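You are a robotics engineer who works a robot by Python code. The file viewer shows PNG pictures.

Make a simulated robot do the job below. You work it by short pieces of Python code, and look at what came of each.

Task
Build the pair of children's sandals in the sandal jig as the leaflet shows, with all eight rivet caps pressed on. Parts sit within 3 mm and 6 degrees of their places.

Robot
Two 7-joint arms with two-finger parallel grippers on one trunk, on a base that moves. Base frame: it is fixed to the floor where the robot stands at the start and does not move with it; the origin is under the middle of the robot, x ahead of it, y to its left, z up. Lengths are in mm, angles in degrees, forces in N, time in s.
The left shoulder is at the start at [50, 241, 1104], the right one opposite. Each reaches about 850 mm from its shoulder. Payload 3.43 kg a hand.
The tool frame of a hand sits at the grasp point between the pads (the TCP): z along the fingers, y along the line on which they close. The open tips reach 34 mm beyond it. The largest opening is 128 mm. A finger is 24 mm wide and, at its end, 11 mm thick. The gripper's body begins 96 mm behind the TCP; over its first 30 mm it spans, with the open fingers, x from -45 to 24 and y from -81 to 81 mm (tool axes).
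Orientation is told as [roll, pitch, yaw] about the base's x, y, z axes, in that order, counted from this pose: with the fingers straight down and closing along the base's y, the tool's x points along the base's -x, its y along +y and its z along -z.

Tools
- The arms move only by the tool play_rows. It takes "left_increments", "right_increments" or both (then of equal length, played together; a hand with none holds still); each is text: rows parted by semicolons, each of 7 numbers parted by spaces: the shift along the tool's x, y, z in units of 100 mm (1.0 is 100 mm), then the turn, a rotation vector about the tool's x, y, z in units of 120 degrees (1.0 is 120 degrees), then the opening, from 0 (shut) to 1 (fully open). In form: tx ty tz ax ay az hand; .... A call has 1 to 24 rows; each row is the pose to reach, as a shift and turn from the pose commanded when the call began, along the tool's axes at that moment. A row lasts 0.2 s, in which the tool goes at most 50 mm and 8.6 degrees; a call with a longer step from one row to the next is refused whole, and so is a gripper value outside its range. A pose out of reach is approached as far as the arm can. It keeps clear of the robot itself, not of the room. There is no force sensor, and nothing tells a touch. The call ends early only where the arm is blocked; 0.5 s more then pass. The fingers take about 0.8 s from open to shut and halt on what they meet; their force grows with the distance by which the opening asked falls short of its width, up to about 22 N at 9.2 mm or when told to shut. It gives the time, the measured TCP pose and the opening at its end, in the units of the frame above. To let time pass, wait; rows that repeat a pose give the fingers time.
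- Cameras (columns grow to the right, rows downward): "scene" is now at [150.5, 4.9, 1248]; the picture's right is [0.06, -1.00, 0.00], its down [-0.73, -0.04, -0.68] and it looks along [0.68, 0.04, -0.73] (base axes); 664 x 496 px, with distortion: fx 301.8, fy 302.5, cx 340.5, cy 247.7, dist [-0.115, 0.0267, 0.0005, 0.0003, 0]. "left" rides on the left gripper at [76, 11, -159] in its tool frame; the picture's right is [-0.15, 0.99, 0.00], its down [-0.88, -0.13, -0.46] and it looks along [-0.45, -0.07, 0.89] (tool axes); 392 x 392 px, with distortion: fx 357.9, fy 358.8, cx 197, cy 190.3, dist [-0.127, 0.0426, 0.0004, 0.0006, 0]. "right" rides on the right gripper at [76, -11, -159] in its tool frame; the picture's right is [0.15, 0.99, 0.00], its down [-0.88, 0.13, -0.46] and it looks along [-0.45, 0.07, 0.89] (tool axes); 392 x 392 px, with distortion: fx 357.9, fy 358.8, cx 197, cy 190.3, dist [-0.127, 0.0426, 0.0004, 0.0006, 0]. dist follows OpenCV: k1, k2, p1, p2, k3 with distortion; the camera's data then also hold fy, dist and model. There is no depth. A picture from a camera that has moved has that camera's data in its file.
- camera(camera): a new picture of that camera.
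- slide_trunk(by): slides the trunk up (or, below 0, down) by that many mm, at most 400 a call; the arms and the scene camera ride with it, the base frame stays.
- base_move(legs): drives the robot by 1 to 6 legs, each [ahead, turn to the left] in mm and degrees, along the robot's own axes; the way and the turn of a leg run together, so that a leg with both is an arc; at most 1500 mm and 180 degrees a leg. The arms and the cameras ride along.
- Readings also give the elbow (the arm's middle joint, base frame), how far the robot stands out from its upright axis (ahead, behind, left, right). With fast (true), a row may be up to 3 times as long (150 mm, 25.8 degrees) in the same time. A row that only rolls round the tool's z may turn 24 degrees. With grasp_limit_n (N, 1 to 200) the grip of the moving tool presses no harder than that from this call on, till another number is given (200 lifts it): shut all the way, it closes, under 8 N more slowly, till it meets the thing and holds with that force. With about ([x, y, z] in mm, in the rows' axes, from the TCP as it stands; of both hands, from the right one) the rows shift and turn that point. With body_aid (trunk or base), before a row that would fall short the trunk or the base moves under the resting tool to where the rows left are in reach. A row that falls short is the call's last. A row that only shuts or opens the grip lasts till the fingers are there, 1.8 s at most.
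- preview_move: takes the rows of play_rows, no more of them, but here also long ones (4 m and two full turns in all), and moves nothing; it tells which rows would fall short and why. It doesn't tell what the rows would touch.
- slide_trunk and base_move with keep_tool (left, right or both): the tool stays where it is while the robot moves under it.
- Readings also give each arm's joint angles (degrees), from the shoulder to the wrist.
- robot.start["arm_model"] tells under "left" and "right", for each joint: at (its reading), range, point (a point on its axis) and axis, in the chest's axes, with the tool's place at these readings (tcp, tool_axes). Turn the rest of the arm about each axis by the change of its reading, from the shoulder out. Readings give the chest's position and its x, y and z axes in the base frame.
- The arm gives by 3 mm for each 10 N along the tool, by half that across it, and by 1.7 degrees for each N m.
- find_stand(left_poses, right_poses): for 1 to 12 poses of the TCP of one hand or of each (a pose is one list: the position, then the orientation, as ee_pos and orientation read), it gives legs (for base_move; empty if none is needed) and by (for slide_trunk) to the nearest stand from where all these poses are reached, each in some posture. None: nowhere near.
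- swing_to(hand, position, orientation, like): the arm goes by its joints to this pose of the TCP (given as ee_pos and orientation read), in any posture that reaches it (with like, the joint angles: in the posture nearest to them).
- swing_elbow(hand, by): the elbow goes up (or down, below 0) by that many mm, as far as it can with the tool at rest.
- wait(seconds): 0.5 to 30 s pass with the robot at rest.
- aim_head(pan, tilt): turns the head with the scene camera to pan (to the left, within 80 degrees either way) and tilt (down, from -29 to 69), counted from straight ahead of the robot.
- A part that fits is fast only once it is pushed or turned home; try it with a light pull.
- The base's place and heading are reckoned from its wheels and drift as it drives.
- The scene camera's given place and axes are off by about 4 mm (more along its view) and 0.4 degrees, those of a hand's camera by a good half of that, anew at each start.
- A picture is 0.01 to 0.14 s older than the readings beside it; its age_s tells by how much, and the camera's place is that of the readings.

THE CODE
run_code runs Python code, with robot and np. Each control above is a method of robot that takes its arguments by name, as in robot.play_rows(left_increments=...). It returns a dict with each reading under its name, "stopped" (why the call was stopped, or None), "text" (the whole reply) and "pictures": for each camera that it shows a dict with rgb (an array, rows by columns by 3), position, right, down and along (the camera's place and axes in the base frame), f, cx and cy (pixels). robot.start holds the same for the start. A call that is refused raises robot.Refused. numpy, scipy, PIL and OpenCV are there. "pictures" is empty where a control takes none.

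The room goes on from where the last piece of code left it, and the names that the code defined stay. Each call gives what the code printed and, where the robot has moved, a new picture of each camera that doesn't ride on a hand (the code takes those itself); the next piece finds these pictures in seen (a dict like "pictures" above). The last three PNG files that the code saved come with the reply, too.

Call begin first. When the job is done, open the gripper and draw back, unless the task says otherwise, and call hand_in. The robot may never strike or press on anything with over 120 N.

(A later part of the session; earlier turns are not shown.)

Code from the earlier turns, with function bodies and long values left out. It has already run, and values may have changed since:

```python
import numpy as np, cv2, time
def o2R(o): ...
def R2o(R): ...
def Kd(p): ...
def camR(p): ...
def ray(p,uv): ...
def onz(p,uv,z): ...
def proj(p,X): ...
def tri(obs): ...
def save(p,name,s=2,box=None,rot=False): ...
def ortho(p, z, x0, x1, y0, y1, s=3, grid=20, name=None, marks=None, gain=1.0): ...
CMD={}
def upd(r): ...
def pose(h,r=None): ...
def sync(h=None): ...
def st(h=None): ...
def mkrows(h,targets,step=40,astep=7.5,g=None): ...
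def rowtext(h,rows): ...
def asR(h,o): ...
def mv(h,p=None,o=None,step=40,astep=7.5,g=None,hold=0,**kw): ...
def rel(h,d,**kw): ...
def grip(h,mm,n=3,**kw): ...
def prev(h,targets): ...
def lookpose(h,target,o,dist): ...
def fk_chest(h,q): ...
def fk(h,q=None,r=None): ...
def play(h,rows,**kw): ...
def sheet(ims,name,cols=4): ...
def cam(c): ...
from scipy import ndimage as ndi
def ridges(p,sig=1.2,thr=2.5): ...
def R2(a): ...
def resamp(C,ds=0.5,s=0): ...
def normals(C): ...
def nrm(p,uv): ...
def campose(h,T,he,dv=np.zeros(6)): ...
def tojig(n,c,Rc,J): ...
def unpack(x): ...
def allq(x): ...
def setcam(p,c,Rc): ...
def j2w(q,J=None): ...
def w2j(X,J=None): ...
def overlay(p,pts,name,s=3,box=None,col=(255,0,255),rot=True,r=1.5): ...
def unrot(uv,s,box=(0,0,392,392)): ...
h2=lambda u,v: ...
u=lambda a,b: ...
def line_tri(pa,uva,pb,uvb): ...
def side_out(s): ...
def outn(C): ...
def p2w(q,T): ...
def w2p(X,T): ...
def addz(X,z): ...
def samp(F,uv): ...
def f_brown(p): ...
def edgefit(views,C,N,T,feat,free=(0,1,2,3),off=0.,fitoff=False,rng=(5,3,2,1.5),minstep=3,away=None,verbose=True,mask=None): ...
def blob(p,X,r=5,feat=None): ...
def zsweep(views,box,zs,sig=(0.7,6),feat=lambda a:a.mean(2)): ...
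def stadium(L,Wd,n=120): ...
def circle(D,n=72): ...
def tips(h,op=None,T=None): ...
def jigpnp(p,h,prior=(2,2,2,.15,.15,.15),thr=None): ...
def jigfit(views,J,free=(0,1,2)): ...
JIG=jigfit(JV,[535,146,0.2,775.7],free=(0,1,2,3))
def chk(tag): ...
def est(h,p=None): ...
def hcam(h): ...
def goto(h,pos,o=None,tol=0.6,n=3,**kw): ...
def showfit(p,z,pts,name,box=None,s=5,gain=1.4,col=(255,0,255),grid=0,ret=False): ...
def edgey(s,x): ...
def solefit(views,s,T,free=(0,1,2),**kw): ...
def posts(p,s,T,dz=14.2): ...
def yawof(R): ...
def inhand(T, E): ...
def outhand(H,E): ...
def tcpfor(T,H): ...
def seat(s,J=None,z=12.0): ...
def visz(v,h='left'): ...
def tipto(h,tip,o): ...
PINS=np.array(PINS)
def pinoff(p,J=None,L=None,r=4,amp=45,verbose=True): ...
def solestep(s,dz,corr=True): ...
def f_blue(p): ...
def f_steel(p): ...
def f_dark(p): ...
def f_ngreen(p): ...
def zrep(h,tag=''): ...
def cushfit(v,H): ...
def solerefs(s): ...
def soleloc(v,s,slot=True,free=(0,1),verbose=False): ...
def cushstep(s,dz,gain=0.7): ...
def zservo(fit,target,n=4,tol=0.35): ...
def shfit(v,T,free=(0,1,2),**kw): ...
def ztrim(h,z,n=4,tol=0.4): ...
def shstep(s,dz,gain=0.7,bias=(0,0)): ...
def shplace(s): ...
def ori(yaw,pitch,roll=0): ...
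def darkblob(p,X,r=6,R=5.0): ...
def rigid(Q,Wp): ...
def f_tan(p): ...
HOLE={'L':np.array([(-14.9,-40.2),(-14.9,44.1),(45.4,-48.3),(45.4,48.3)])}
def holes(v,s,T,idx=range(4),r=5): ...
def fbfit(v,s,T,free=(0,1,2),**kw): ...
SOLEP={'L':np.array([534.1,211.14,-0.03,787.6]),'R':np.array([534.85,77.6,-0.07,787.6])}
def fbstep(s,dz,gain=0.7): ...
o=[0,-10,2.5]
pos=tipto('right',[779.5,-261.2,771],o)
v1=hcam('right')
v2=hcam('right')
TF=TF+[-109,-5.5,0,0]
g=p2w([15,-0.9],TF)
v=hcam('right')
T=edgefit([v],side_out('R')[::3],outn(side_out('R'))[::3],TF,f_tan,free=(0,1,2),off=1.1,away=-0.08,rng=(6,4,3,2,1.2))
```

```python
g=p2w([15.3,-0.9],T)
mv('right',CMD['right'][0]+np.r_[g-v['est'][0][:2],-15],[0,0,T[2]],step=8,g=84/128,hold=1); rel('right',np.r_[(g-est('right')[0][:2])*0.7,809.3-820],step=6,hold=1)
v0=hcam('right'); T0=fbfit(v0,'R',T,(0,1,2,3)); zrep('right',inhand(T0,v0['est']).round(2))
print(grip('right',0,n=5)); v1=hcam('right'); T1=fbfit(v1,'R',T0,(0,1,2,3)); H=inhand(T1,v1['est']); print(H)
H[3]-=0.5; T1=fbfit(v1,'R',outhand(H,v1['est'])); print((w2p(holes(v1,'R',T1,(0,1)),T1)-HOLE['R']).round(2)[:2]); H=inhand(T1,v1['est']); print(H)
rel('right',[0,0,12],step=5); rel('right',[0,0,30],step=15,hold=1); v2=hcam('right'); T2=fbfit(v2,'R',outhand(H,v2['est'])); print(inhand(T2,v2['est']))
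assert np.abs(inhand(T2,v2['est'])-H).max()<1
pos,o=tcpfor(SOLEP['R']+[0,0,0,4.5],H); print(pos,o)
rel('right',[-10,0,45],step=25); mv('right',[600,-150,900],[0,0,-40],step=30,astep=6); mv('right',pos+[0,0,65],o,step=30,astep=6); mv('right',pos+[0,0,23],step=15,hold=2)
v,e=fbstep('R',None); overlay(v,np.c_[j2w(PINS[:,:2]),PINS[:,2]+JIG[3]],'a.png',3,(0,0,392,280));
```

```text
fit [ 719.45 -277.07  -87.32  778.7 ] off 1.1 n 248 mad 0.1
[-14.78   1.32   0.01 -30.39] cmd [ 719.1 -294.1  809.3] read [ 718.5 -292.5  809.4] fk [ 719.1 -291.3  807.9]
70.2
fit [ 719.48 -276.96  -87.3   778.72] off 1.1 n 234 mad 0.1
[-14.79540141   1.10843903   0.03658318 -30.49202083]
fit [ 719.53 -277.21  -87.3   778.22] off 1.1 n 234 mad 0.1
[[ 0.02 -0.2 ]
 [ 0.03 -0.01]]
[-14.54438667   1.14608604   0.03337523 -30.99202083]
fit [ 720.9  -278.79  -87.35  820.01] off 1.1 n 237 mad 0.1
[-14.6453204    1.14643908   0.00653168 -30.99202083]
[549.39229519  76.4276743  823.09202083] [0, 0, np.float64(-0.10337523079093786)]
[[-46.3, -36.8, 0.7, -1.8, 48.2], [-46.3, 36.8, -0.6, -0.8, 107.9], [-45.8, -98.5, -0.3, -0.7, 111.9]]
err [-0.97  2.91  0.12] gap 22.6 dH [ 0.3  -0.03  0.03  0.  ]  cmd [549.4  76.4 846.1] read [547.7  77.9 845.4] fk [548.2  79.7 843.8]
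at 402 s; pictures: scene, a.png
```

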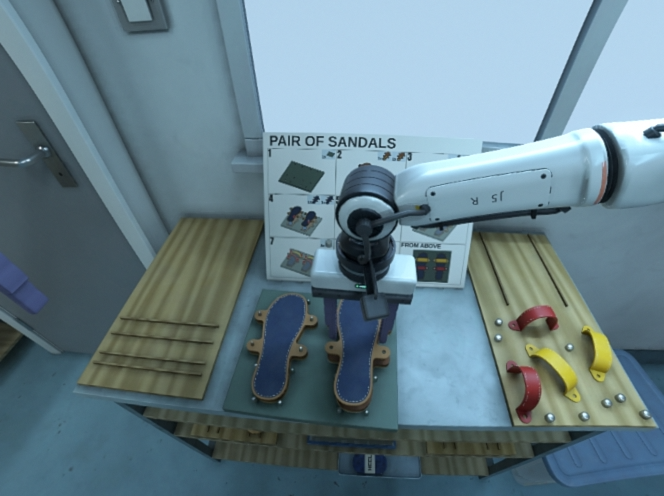

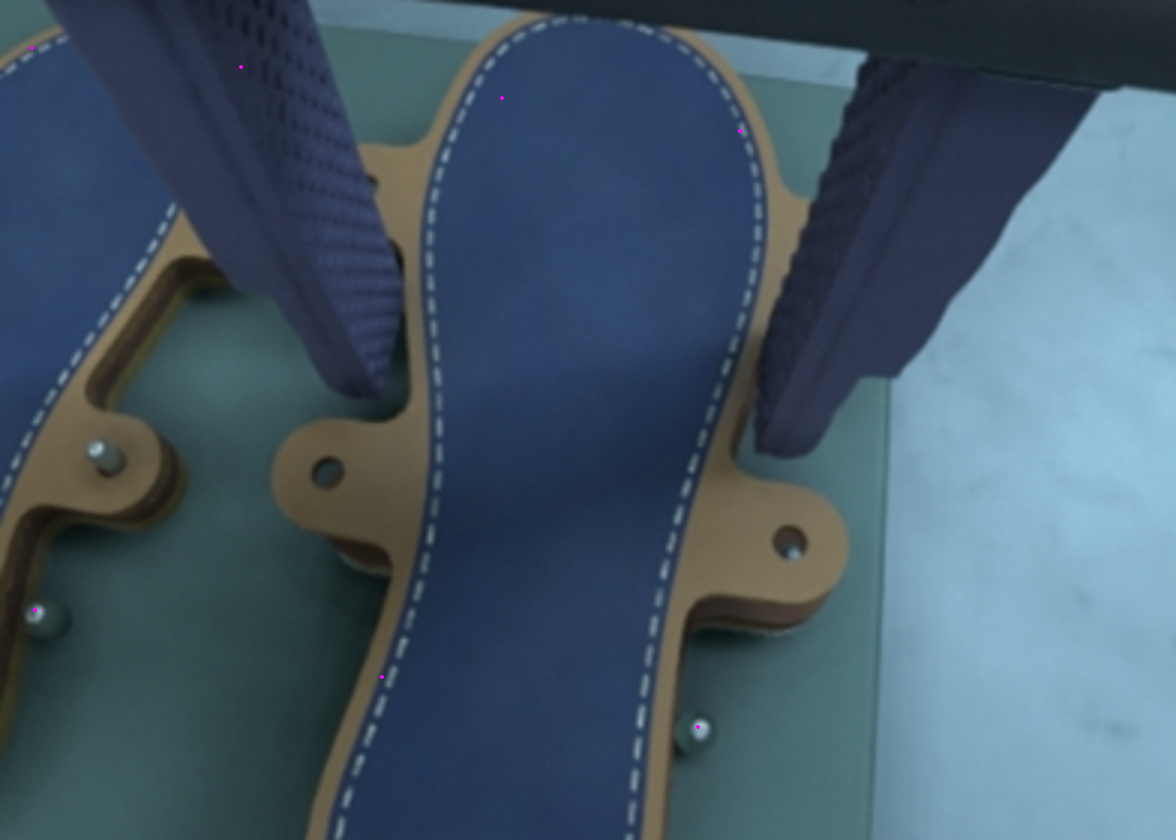

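```python
PINS_ALL=PINS.copy(); PINS=PINS_ALL[[5,6]]; print(PINS); SOLEP['R'][:2]=[534.9,78.04]
fbstep('R',-3); fbstep('R',-2.5)
for i in range(4):
    v,e=fbstep('R',None)
    if np.linalg.norm(e[:2])<0.6 and abs(e[2])<0.35: break
    fbstep('R',0)
ims=[v]
for dz in (-3,-3):
    rel('right',[0,0,dz],step=3,hold=1); v,e=fbstep('R',None); ims.append(v)
sheet([overlay(q,None,None,4,(90,50,340,170)) for q in ims],'a.png',1)
```

```text
[[-46.2523393   36.7800332    9.73918531]
 [-45.77844139 -98.54354107   9.44750199]]
[[-46.3, 36.8, -0.5, -0.9, 101.4], [-45.8, -98.5, -0.3, -0.7, 119.0]]
err [-1.03  2.49  0.12] gap 22.6 dH [ 0.33 -0.04  0.05  0.  ]  cmd [549.4  76.4 846.1] read [547.7  77.9 845.4] fk [548.2  79.7 843.8]
[[-45.8, -98.5, -0.7, 0.2, 131.2]]
err [ 0.17 -0.62  0.15] gap 19.7 dH [0.29 0.   0.   0.  ]  cmd [550.1  74.7 843.1] read [548.6  76.5 843.5] fk [548.9  77.1 841.6]
[[-45.8, -98.5, -0.0, -0.1, 128.1]]
err [ 0.27 -0.47 -0.28] gap 16.8 dH [0.28 0.02 0.01 0.  ]  cmd [550.   75.1 840.6] read [550.3  76.5 839.2] fk [549.5  76.5 838.2]
[[-45.8, -98.5, 0.4, -0.4, 129.2]]
err [ 0.04  0.21 -0.29] gap 14.3 dH [ 0.3   0.02 -0.    0.  ]  cmd [550.   75.1 837.6] read [550.7  76.1 836.7] fk [549.6  77.2 836.5]
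[[-45.8, -98.5, -0.5, 0.0, 123.0]]
err [ 0.23  0.14 -0.3 ] gap 11.5 dH [0.33 0.01 0.   0.  ]  cmd [550.   75.1 834.6] read [548.7  77.  834.3] fk [549.5  77.1 833.6]
at 404 s; pictures: scene, a.png
```

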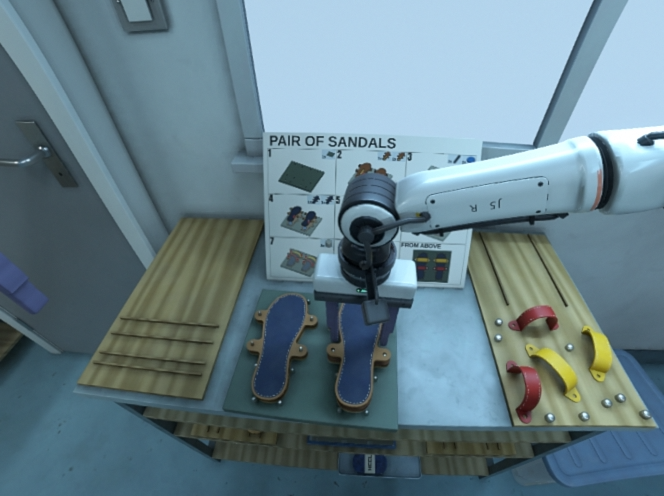

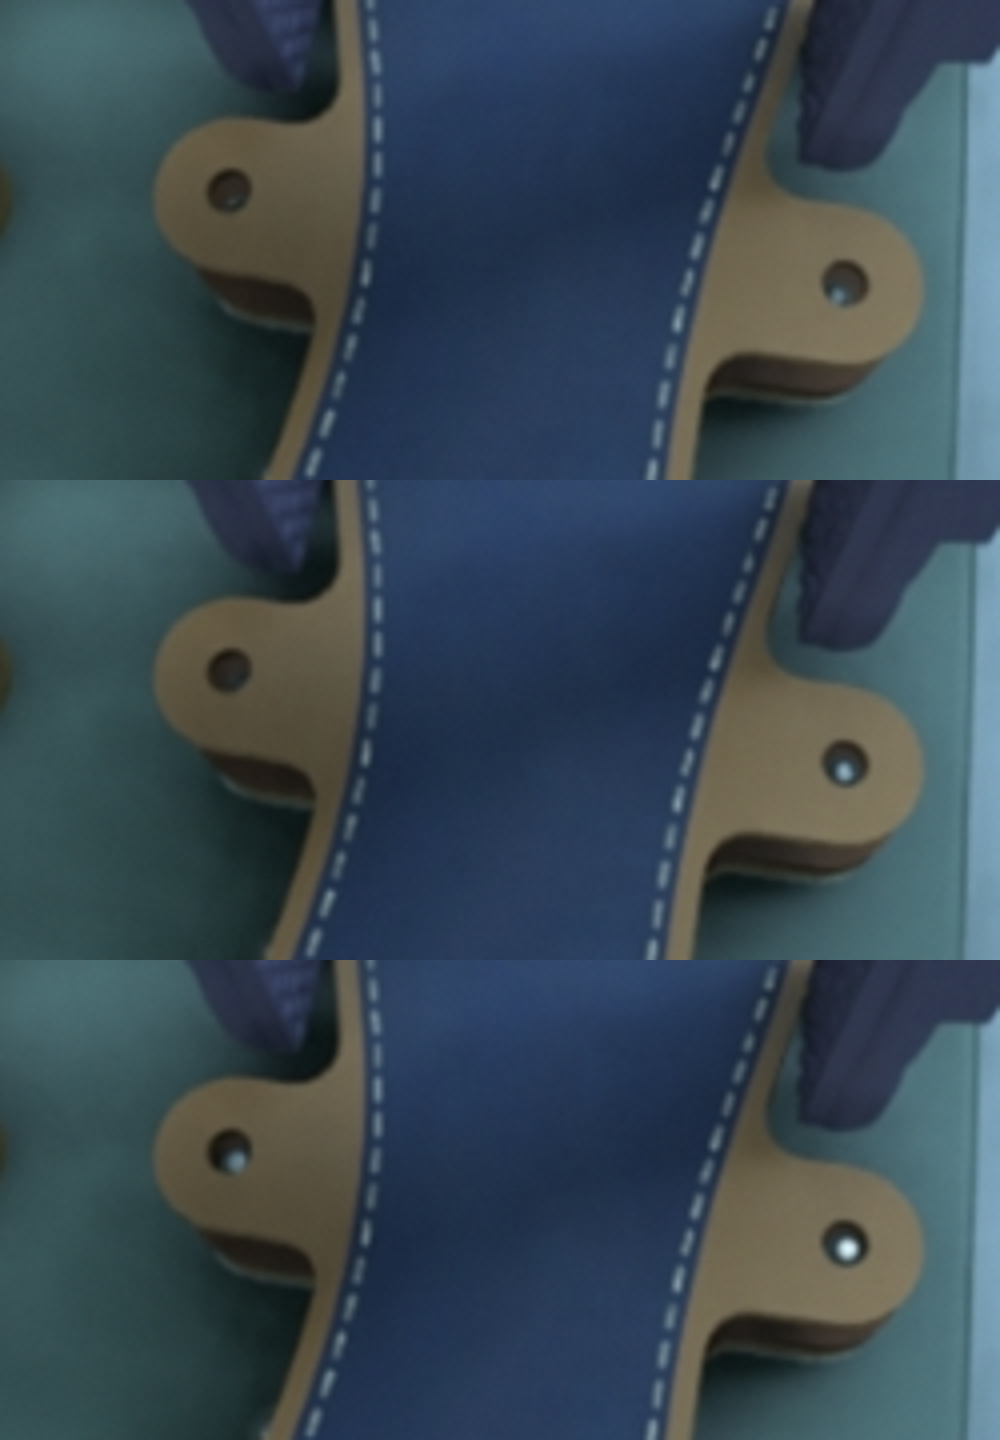

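```python
rel('right',[-0.2,-0.2,-5],step=3,hold=1); fbstep('R',None); rel('right',[0,0,-4.7],step=3,hold=1); v,e=fbstep('R',None)
grip('right',84,n=3); rel('right',[0,0,25],step=8); rel('right',[0,0,30],step=20,g=100/128,hold=1); v2=hcam('right'); PINS=PINS_ALL
d=pinoff(v2); T=fbfit(v2,'R',SOLEP['R']+np.r_[d,0,4.5],(0,1,2,3)); print((T-SOLEP['R']-np.r_[d,0,0]).round(2))
overlay(v2,None,'a.png',2.5,(0,0,392,280))
rel('right',[0,0,30]); TV=[]
for pos,o in [([500,-230,920],[0,0,0]),([520,-330,920],[0,0,0]),([540,-300,920],[0,0,-60]),([530,-290,920],[0,0,-120])]:
    mv('right',pos,o,g=1.0,hold=2); TV.append(hcam('right'))
sheet([ortho(p,768,425,655,-420,-150,s=3) for p in TV],'b.png',2)
```

```text
[[-45.8, -98.5, -0.2, -0.0, 143.2]]
err [-0.64 -0.07 -0.28] gap 6.6 dH [0.32 0.02 0.03 0.  ]  cmd [549.8  74.9 829.6] read [548.2  77.1 829.4] fk [548.9  77.2 828.8]
[[-45.8, -98.5, -0.0, -0.1, 135.3]]
err [-0.66 -0.11 -0.28] gap 1.6 dH [ 0.34 -0.02  0.04  0.  ]  cmd [549.8  74.9 824.9] read [548.8  77.3 825.2] fk [548.5  76.6 823.6]
[[92.3, -34.4, -0.2, 0.6, 127.3], [91.4, -94.1, 0.1, 0.6, 125.4], [-46.3, -36.8, -0.2, 0.2, 101.9], [-46.3, 36.8, -0.5, -0.5, 131.3], [-45.8, -98.5, 0.1, 0.1, 139.1]]
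fit [534.11  78.02  -0.43 792.8 ] off 1.1 n 287 mad 0.19
[-0.67 -0.2  -0.36  5.2 ]
at 417 s; pictures: scene, a.png, b.png
```

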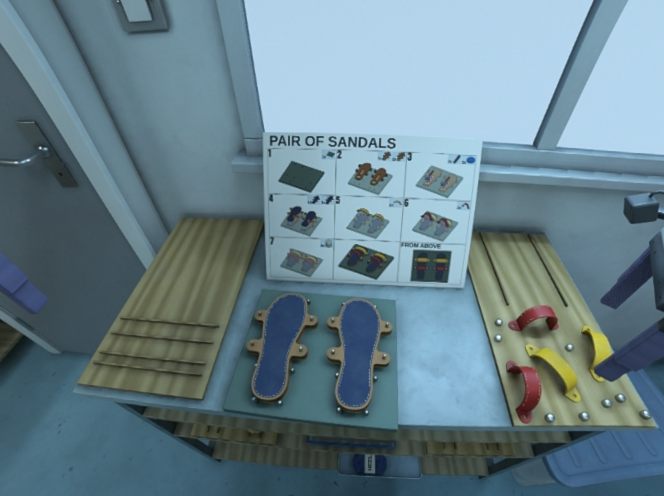

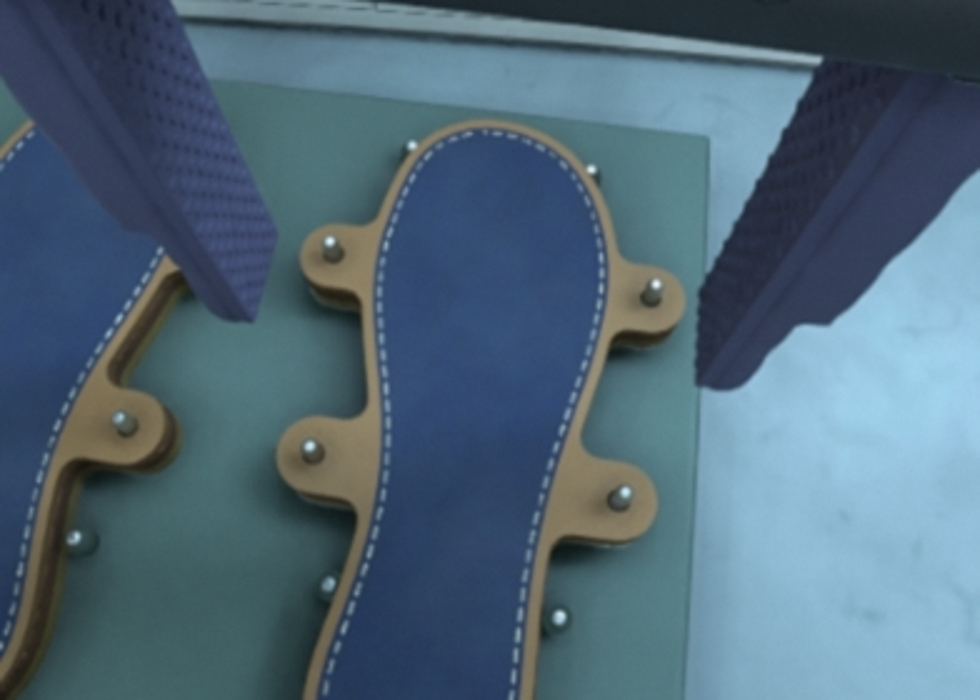

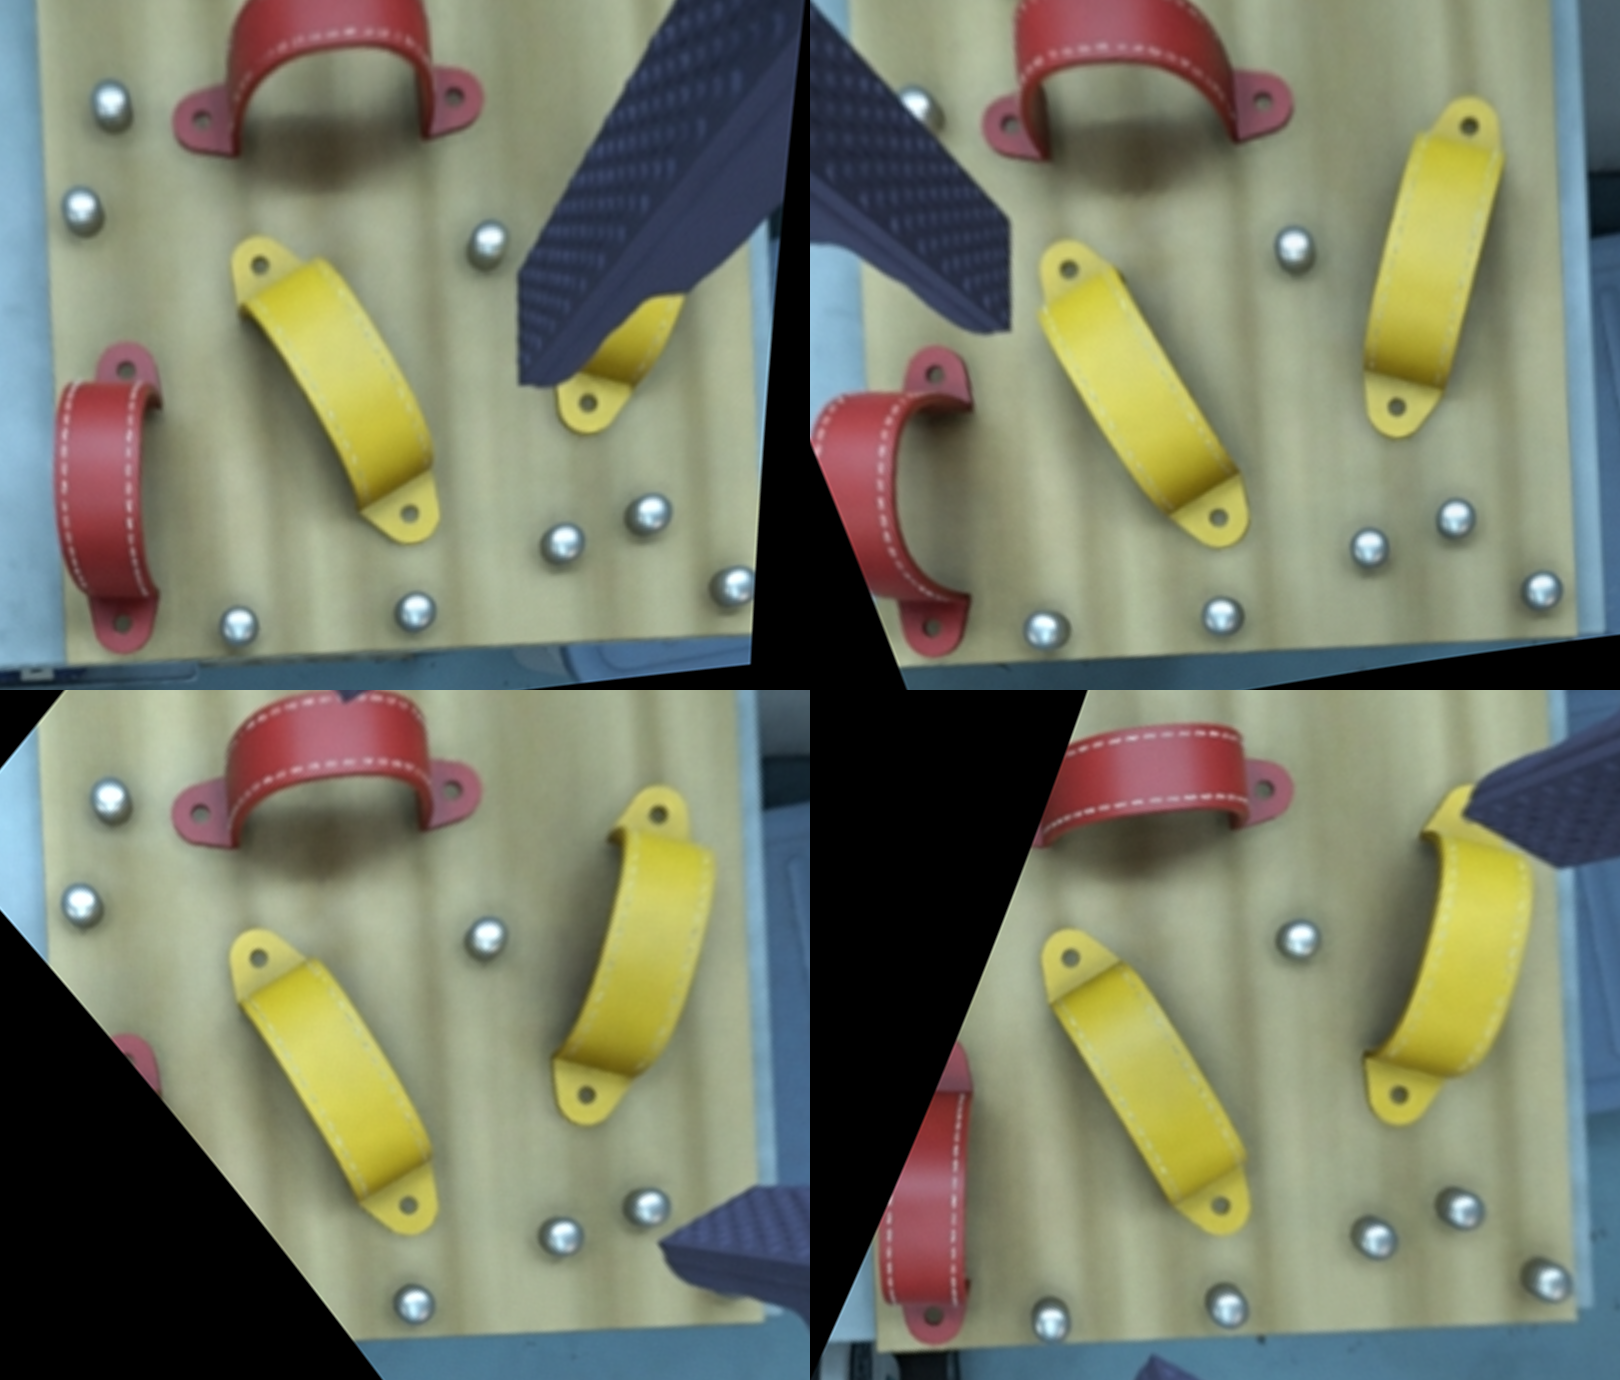

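```python
def px2w(c,r): return np.array([655-r/3,-150-c/3])
HP={'Y1':[px2w(259,266),px2w(409,514)],'Y2':[px2w(659,125),px2w(587,405)],'R1':[px2w(201,121),px2w(453,98)],'R2':[px2w(125,371),px2w(122,624)]}
STR={}
for k,hs in HP.items():
    out=[]
    for h_ in hs:
        obs=[(p,darkblob(p,np.r_[h_,768.5],4,R=4)) for p in TV]; obs=[(p,b[0]) for p,b in obs if b[1]>30]
        Y,e=tri(obs)
        if max(e)>1.2 and len(obs)>2: obs.pop(int(np.argmax(e))); Y,e=tri(obs)
        out.append(Y); print(k,Y.round(2),e)
    a,b=out; d=a-b; STR[k]=np.r_[(a+b)[:2]/2,np.degrees(np.arctan2(d[1],d[0])),(a+b)[2]/2]; print('   ',STR[k].round(2),np.linalg.norm(d[:2]).round(2))
print(prev('right',[([520,-200,880],ori(-90,-45))]))
mv('right',[540,-200,920],ori(-90,-20)); mv('right',[535,-230,880],ori(-85,-42),hold=2); TS1=hcam('right'); save(TS1,'a.png',4,box=(0,0,392,280),rot=True)
```

```text
Y1 [ 565.36 -236.65  768.9 ] [0.58, 0.6, 0.36, 0.29]
Y1 [ 483.38 -286.29  768.12] [0.57, 0.81, 0.22, 0.37]
    [ 524.37 -261.47   31.19  768.51] 95.84
Y2 [ 613.63 -369.95  766.77] [0.14, 0.14]
Y2 [ 520.06 -345.75  768.81] [0.52, 0.81, 0.36, 0.41]
    [ 566.85 -357.85  -14.5   767.79] 96.66
R1 [ 628.95 -218.01  743.86] [1.91, 1.91]
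R1 [ 618.65 -298.55  774.16] [0.29, 0.44, 0.65]
    [ 623.8  -258.28   82.71  759.01] 81.2
R2 [ 529.29 -192.85  771.38] [1.07, 1.07]
R2 [ 517.25 -207.52  967.36] [0.0]
    [ 523.27 -200.19   50.62  869.37] 18.98
every row is in reach
at 420 s; pictures: scene, a.png
```

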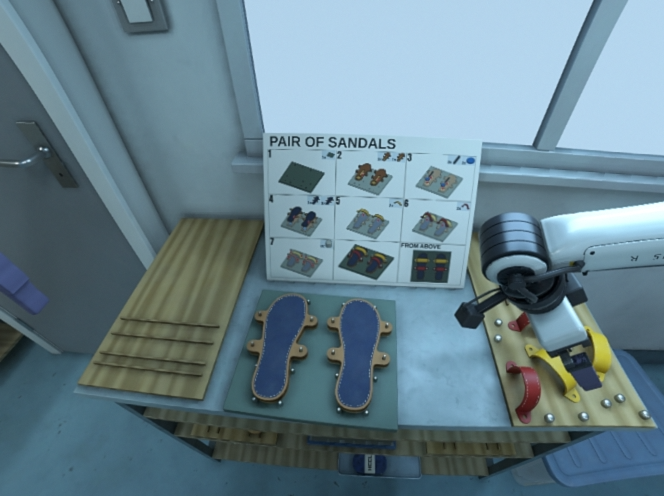

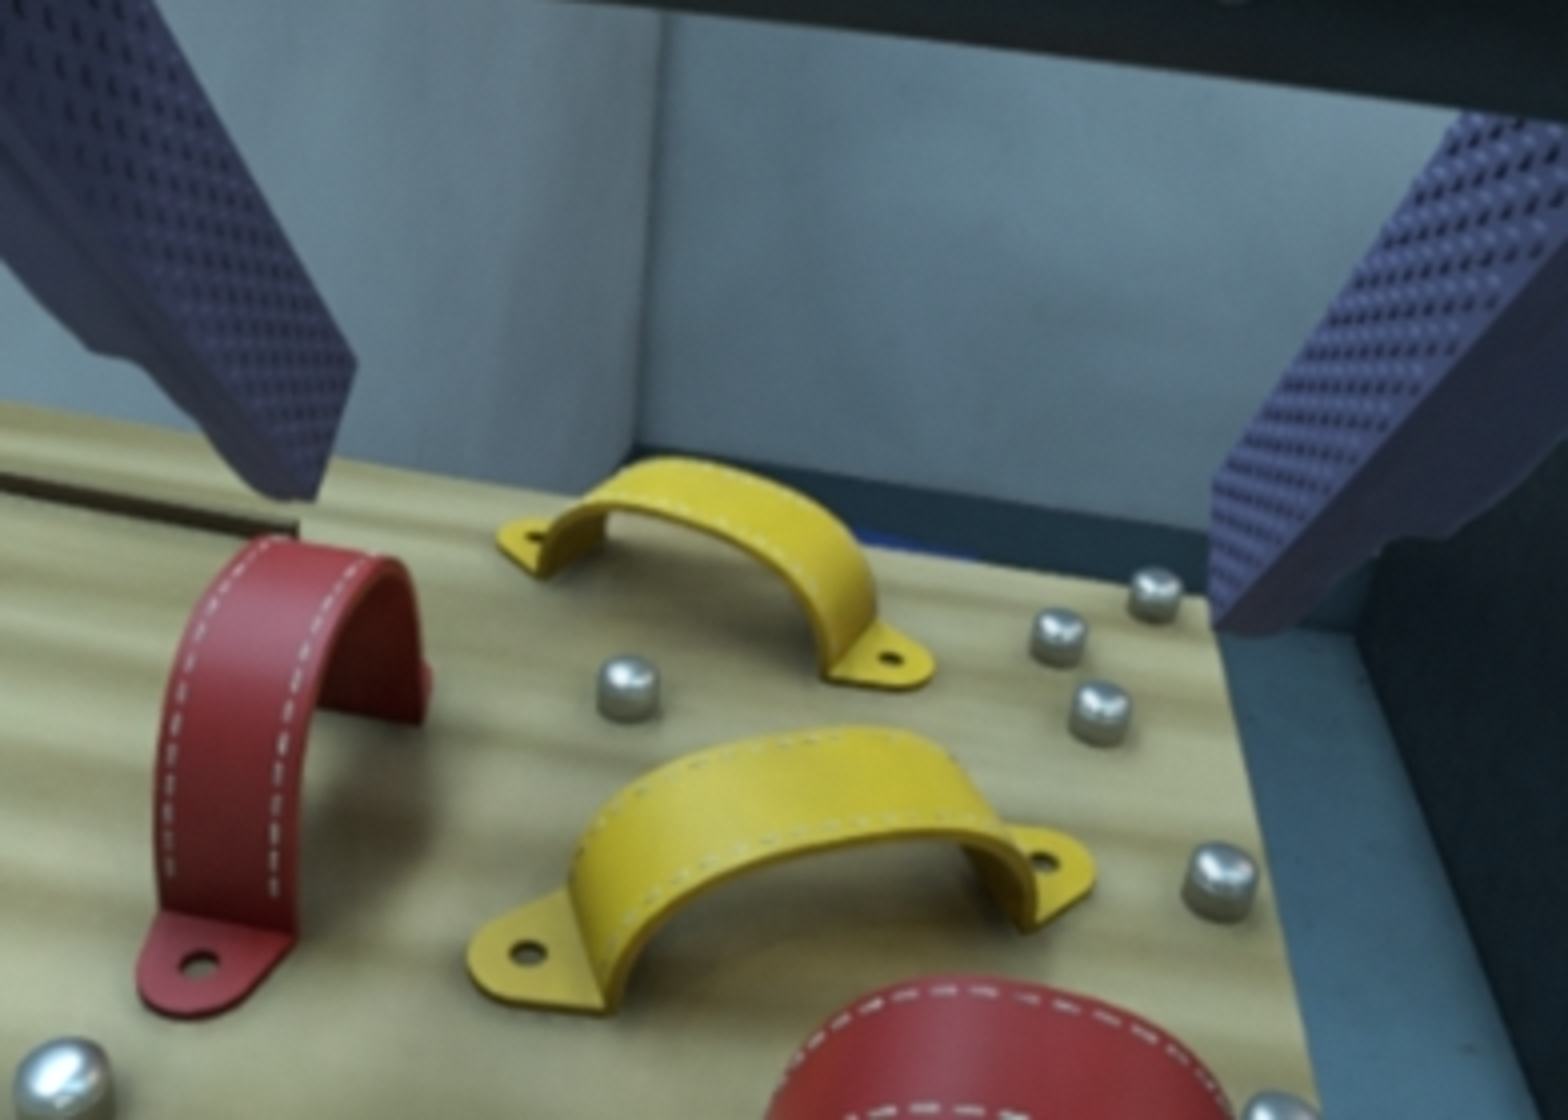

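```python
STR['Y1'][3]=768.3; STR['Y2']=np.array([566.4,-357.8,-14.5,768.3]); STR['R1']=np.array([618.3,-259.0,-84.8,768.3]); STR['R2']=np.array([489.5,-191.2,-0.7,768.3])
SP={'Y':dict(hs=48.3,a=38.5,b=27,w=27),'R':dict(hs=42.2,a=32.5,b=46,w=24)}
def strap_pts(k,T):
    s=SP[k[0]]; t=np.linspace(0,np.pi,25); out=[]
    for sg in (1,-1):
        out.append(np.c_[p2w(np.c_[s['a']*np.cos(t),np.full(25,sg*s['w']/2)],T),T[3]-2+s['b']*np.sin(t)])
        out.append(addz(p2w(circle(6,12)+[sg*s['hs'],0],T),T[3]))
    return np.concatenate(out)
pts=np.concatenate([strap_pts(k,STR[k]) for k in STR])
overlay(TS1,pts,'a.png',4,(0,0,392,280),col=(0,0,255)); overlay(TV[1],pts,'b.png',4,(0,0,392,280),col=(0,0,255));
```

```text
at 420 s; pictures: a.png, b.png
```

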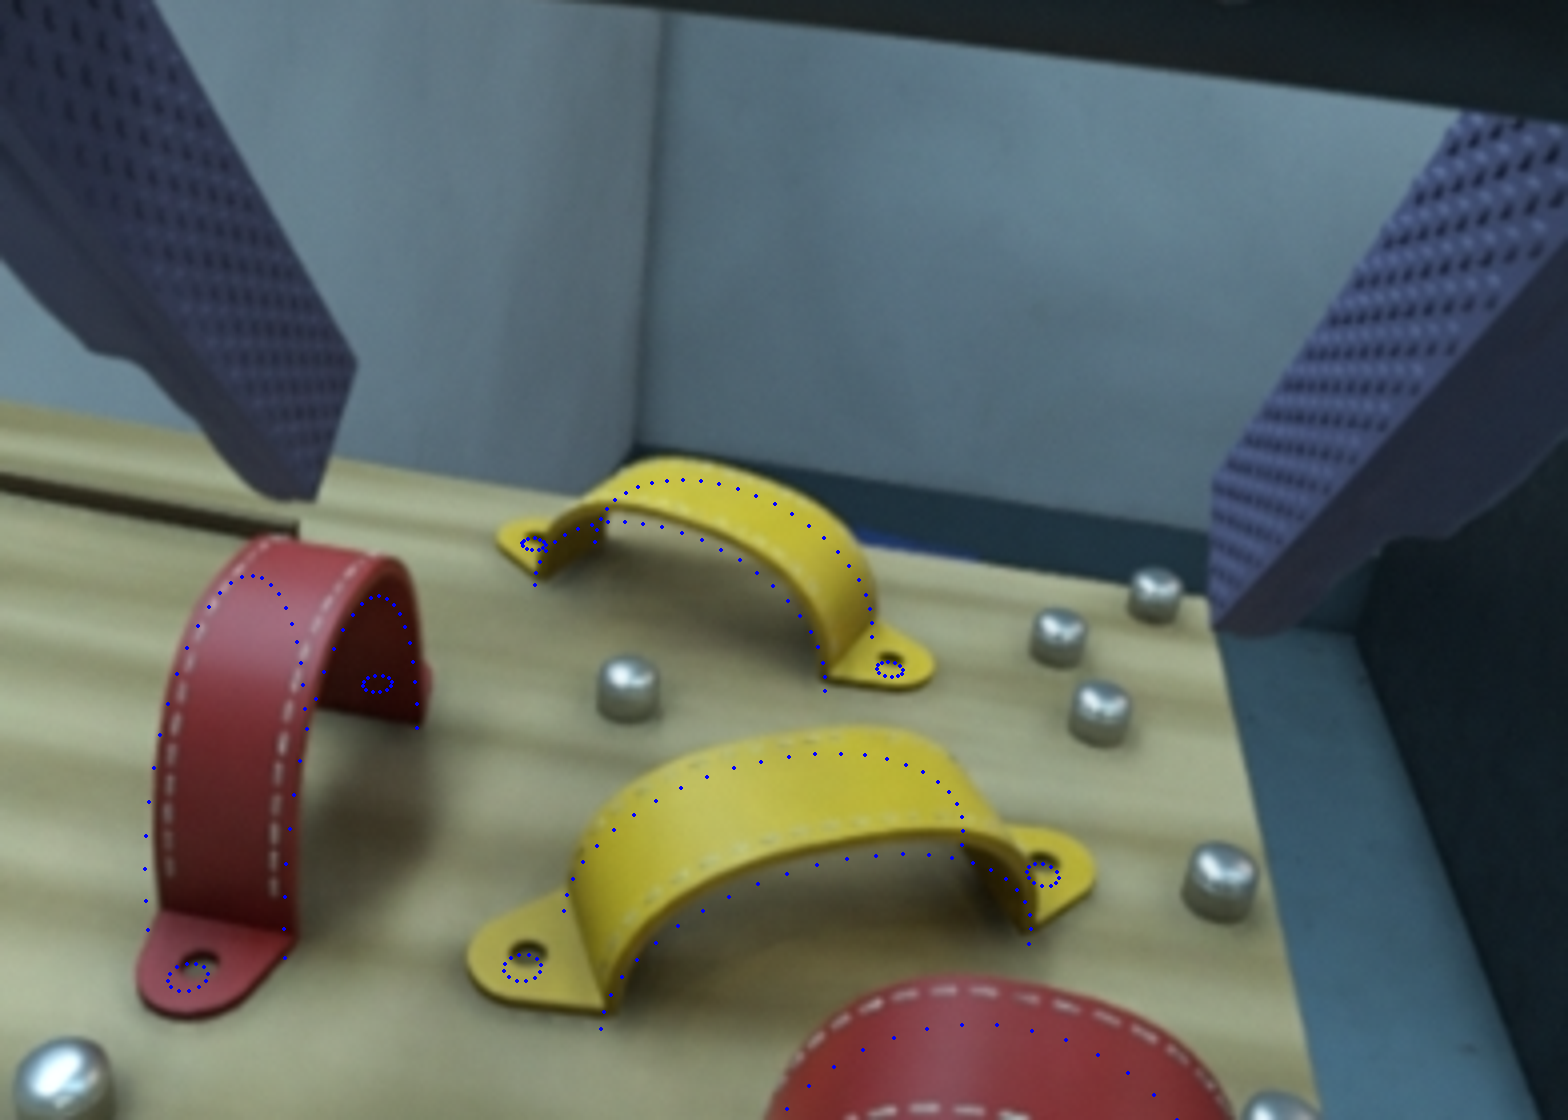

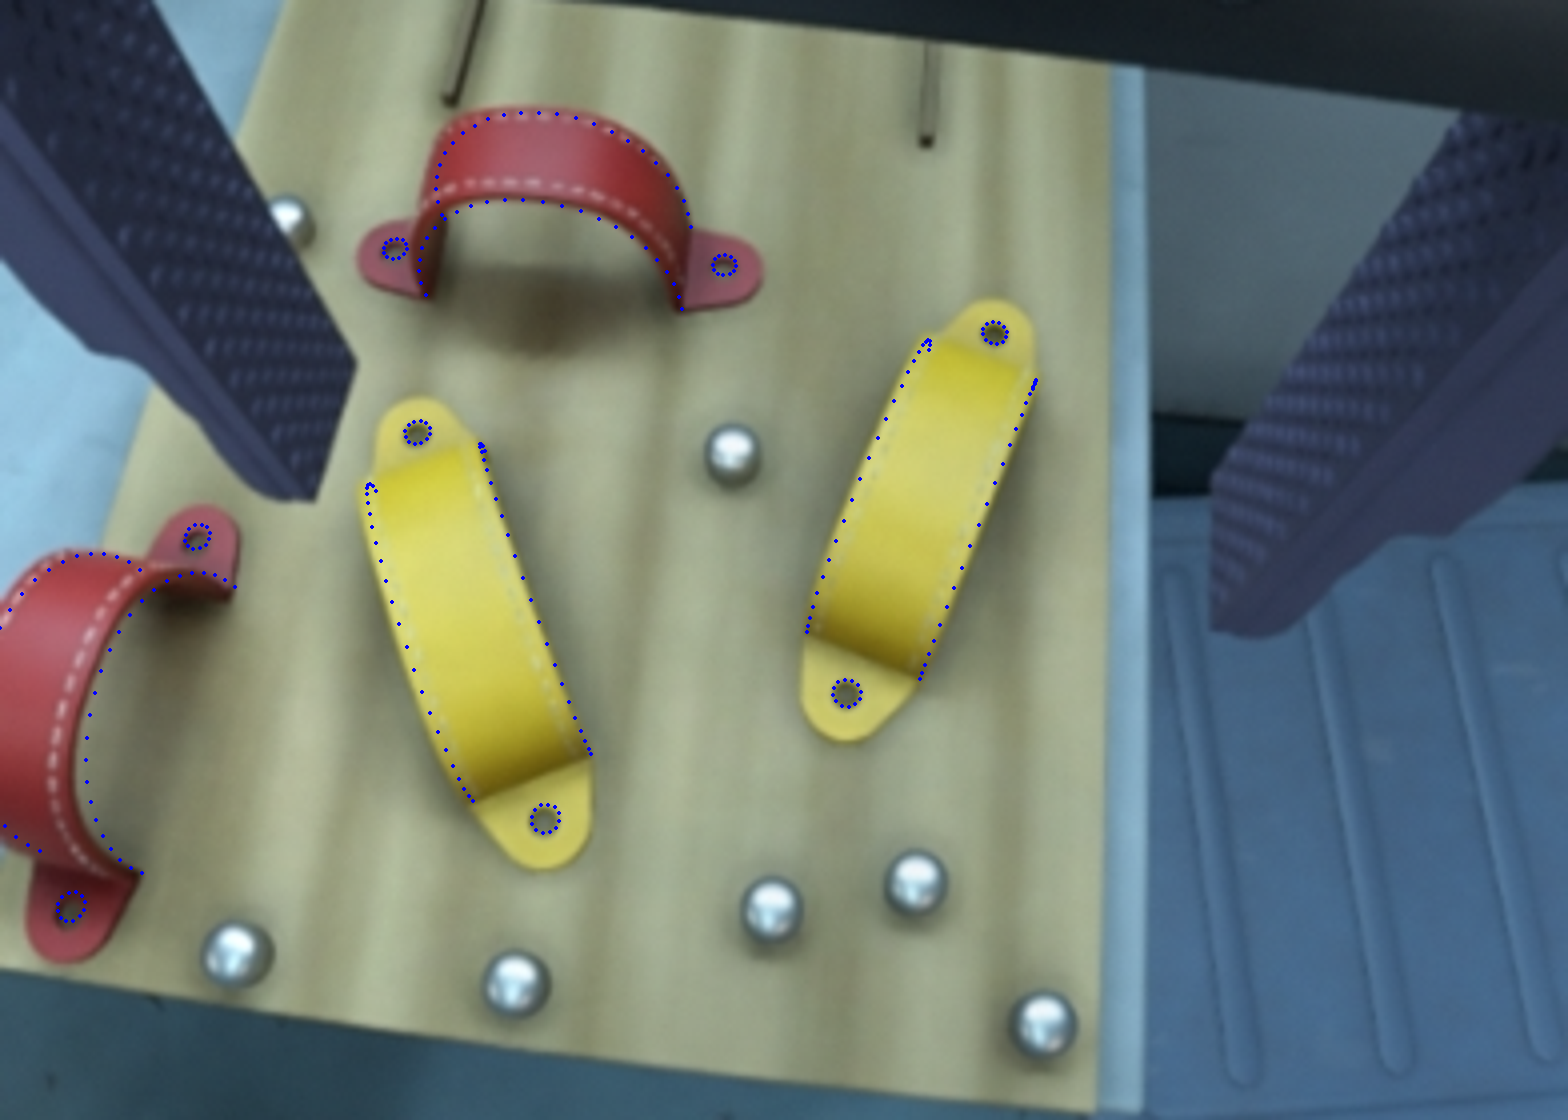

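```python
mv('right',[540,-150,920],[0,0,-90],g=1.0)
PV=[]
for pos in ([580,78,865],[520,78,865],[520,211,865],[580,211,865]):
    t=prev('right',[(pos,[0,0,-90])]); assert 'every' in t,t
    mv('right',pos,[0,0,-90],hold=2); PV.append(hcam('right'))
ZP=801.8
LM0=np.r_[np.c_[j2w(PINS[:,:2]),PINS[:,2]+JIG[3]],addz(p2w(HOLE['R'],SOLEP['R']),ZP),addz(p2w(HOLE['L'],SOLEP['L']),ZP)]
def lmmeas(v,LM,r=4,amp=45):
    out=np.full((len(LM),2),np.nan)
    for i,X in enumerate(LM):
        uv,a=blob(v,X,r)
        if a>amp:
            d=onz(v,uv,X[2])[:2]-X[:2]
            out[i]=d
    return out
D=np.array([lmmeas(v,LM0) for v in PV])
for i in range(len(LM0)): print(i,LM0[i].round(1),D[:,i].round(1).tolist())
sheet([overlay(v,LM0,None,2,(0,0,392,280)) for v in PV],'a.png',2)
```

```text
0 [626.3 109.9 785.3] [[0.6, 0.4], [-0.1, 0.7], [1.3, 0.8], [0.6, 0.7]]
1 [626.3 178.7 785.3] [[nan, nan], [nan, nan], [nan, nan], [0.2, 0.5]]
2 [625.3  50.2 785.1] [[0.9, 0.1], [nan, nan], [nan, nan], [nan, nan]]
3 [625.5 238.3 785.1] [[nan, nan], [nan, nan], [0.7, 0.8], [-0.1, 0.5]]
4 [487.7 107.6 785.1] [[0.8, 0.1], [0.3, 0.6], [1.2, 1.0], [0.6, 0.9]]
5 [487.8 181.2 785.1] [[nan, nan], [nan, nan], [0.8, 0.3], [nan, nan]]
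6 [488.1  45.9 784.8] [[nan, nan], [0.6, 0.1], [nan, nan], [nan, nan]]
7 [488.3 243.  784.8] [[nan, nan], [nan, nan], [0.7, 0.6], [0.1, 0.3]]
8 [434.5  99.3 785. ] [[nan, nan], [0.2, 0.2], [0.6, 0.6], [nan, nan]]
9 [434.6 189.6 785. ] [[nan, nan], [nan, nan], [nan, nan], [nan, nan]]
10 [434.4  57.7 785. ] [[nan, nan], [nan, nan], [nan, nan], [nan, nan]]
11 [434.6 231.3 785. ] [[nan, nan], [nan, nan], [0.5, 0.6], [nan, nan]]
12 [520.  118.3 801.8] [[1.2, -0.8], [0.5, -0.4], [1.2, -0.1], [0.9, 0.1]]
13 [519.9  34.  801.8] [[1.2, -0.2], [0.5, 0.1], [nan, nan], [nan, nan]]
14 [580.4 126.3 801.8] [[0.7, -0.9], [-0.1, -0.5], [0.9, -0.3], [0.4, -0.3]]
15 [580.2  29.7 801.8] [[0.7, -0.1], [0.1, 0.2], [nan, nan], [nan, nan]]
16 [519.2 170.9 801.8] [[nan, nan], [nan, nan], [1.3, 1.4], [1.0, 1.3]]
17 [519.2 255.2 801.8] [[nan, nan], [nan, nan], [1.4, 1.1], [1.1, 0.8]]
18 [579.5 162.8 801.8] [[nan, nan], [-0.0, 1.0], [1.0, 1.4], [0.4, 1.4]]
19 [579.5 259.4 801.8] [[nan, nan], [nan, nan], [1.0, 0.9], [0.5, 0.6]]
at 426 s; pictures: scene, a.png
```

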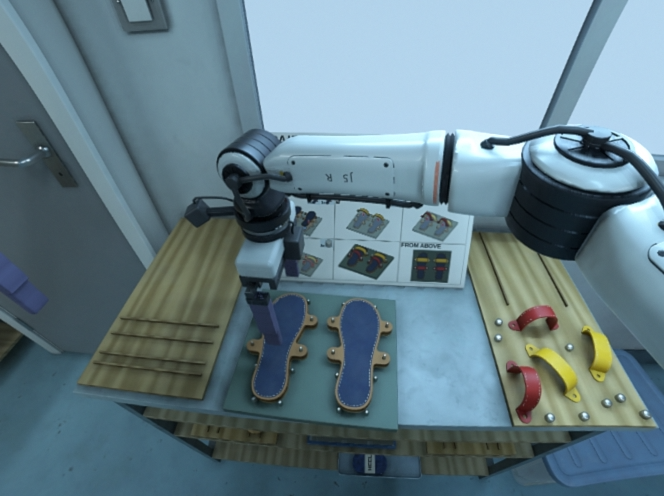

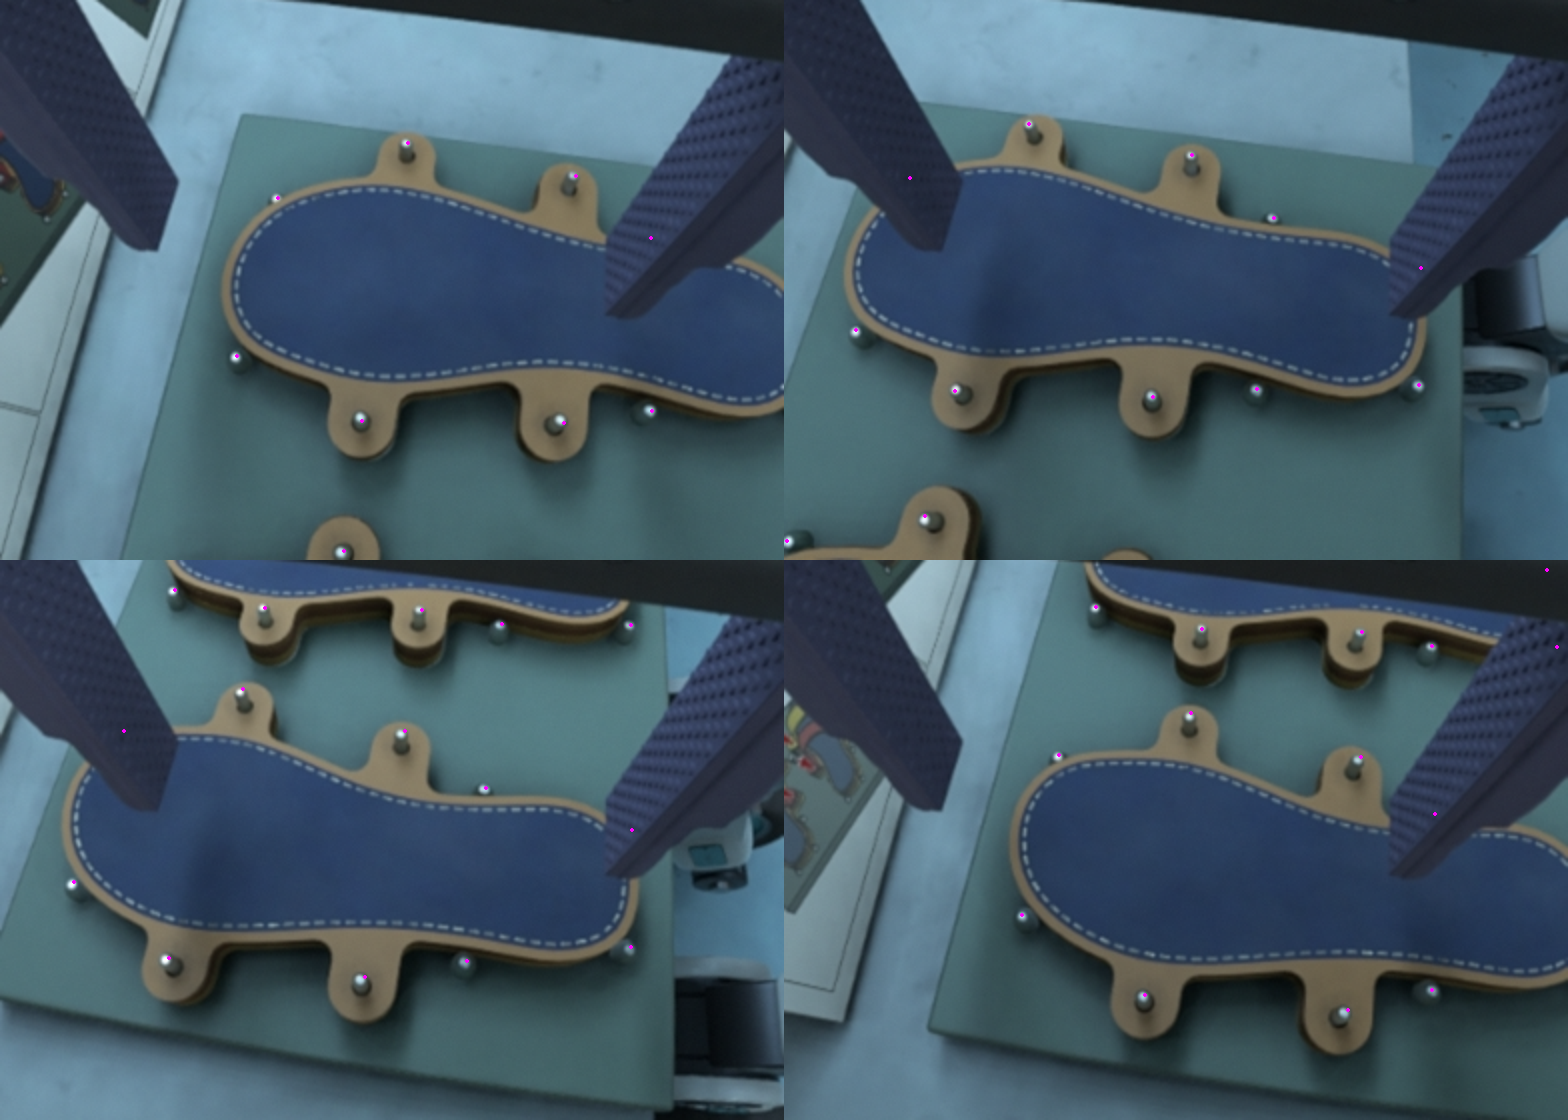

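```python
def lmmap(LM,views):
    D=np.array([lmmeas(v,LM) for v in views]); a=np.zeros((len(LM),2))
    for it in range(20):
        b=np.nanmean(D-a,1); a=np.nanmean(D-(b-b.mean(0))[:,None],0); 
    L=LM.copy(); L[:,:2]+=np.nan_to_num(a); return L,np.isfinite(a[:,0])
LM,LMOK=lmmap(LM0,PV); print(LM[12:].round(2))
def lmoff(v,idx,verbose=True):
    idx=[i for i in idx if LMOK[i]]; d=lmmeas(v,LM[idx]); m=np.nanmedian(d,0); ok=np.linalg.norm(d-m,axis=1)<0.7
    if verbose: print('lm',[(i,*x_.round(1).tolist()) for i,x_ in zip(idx,d) if np.isfinite(x_[0])])
    return d[ok].mean(0) if ok.any() else m
def f_yel(p):
    a=p['rgb'].astype(float); return ndi.gaussian_filter(-(a[...,0]+a[...,1]-2*a[...,2])/2,0.6)
def f_red(p):
    a=p['rgb'].astype(float); return ndi.gaussian_filter(-(a[...,0]-a[...,1]),0.6)
HC=circle(6,36); HN=outn(HC)
def strapholes(v,k,T,verbose=True):
    out=[]; hs=SP[k[0]]['hs']
    for sg in (-1,1):
        c=p2w([sg*hs,0],T)
        F=(f_yel if k[0]=='Y' else f_red)
        try:
            Tt=edgefit([v],HC,HN,[*c,0,T[3]],F,free=(0,1),fitoff=True,rng=(2.5,1.5,1.0),minstep=8,verbose=verbose); out.append(Tt[:2])
        except Exception as ex: out.append([np.nan]*2)
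    return np.array(out)
def strapT(hs,z): d=hs[1]-hs[0]; return np.r_[hs.mean(0),np.degrees(np.arctan2(d[1],d[0])),z],np.linalg.norm(d)
def hoverstrap(k,psi,zt):
    T=STR[k].copy(); T[2]=psi
    mv('right',[*T[:2],900],[0,0,psi],g=48/128); mv('right',[*T[:2],zt+30],step=20,hold=1)
    v=hcam('right'); hs=strapholes(v,k,T); T2,L=strapT(hs,T[3]); print(T2.round(2),L)
    overlay(v,strap_pts(k,T2),'a.png',3,(0,0,392,280),col=(0,0,255),r=1); return v,T2
SP['Y']['b']=29; SP['R']['b']=50
mv('right',[550,100,910],step=30); mv('right',[540,-200,920],[0,0,-40])
v,T=hoverstrap('Y2',-14.5,818.5)
```

```text
[[520.99 117.98 801.8 ]
 [521.    34.13 801.8 ]
 [580.83 125.81 801.8 ]
 [580.77  30.   801.8 ]
 [520.14 172.09 801.8 ]
 [520.28 255.94 801.8 ]
 [579.97 163.94 801.8 ]
 [580.08 259.9  801.8 ]]
fit [ 519.89 -345.33    0.    768.3 ] off -0.2 n 36 mad 0.07
fit [ 613.54 -369.35    0.    768.3 ] off -0.32 n 36 mad 0.09
[ 566.72 -357.34  -14.39  768.3 ] 96.68204816907566
at 433 s; pictures: scene, a.png
```

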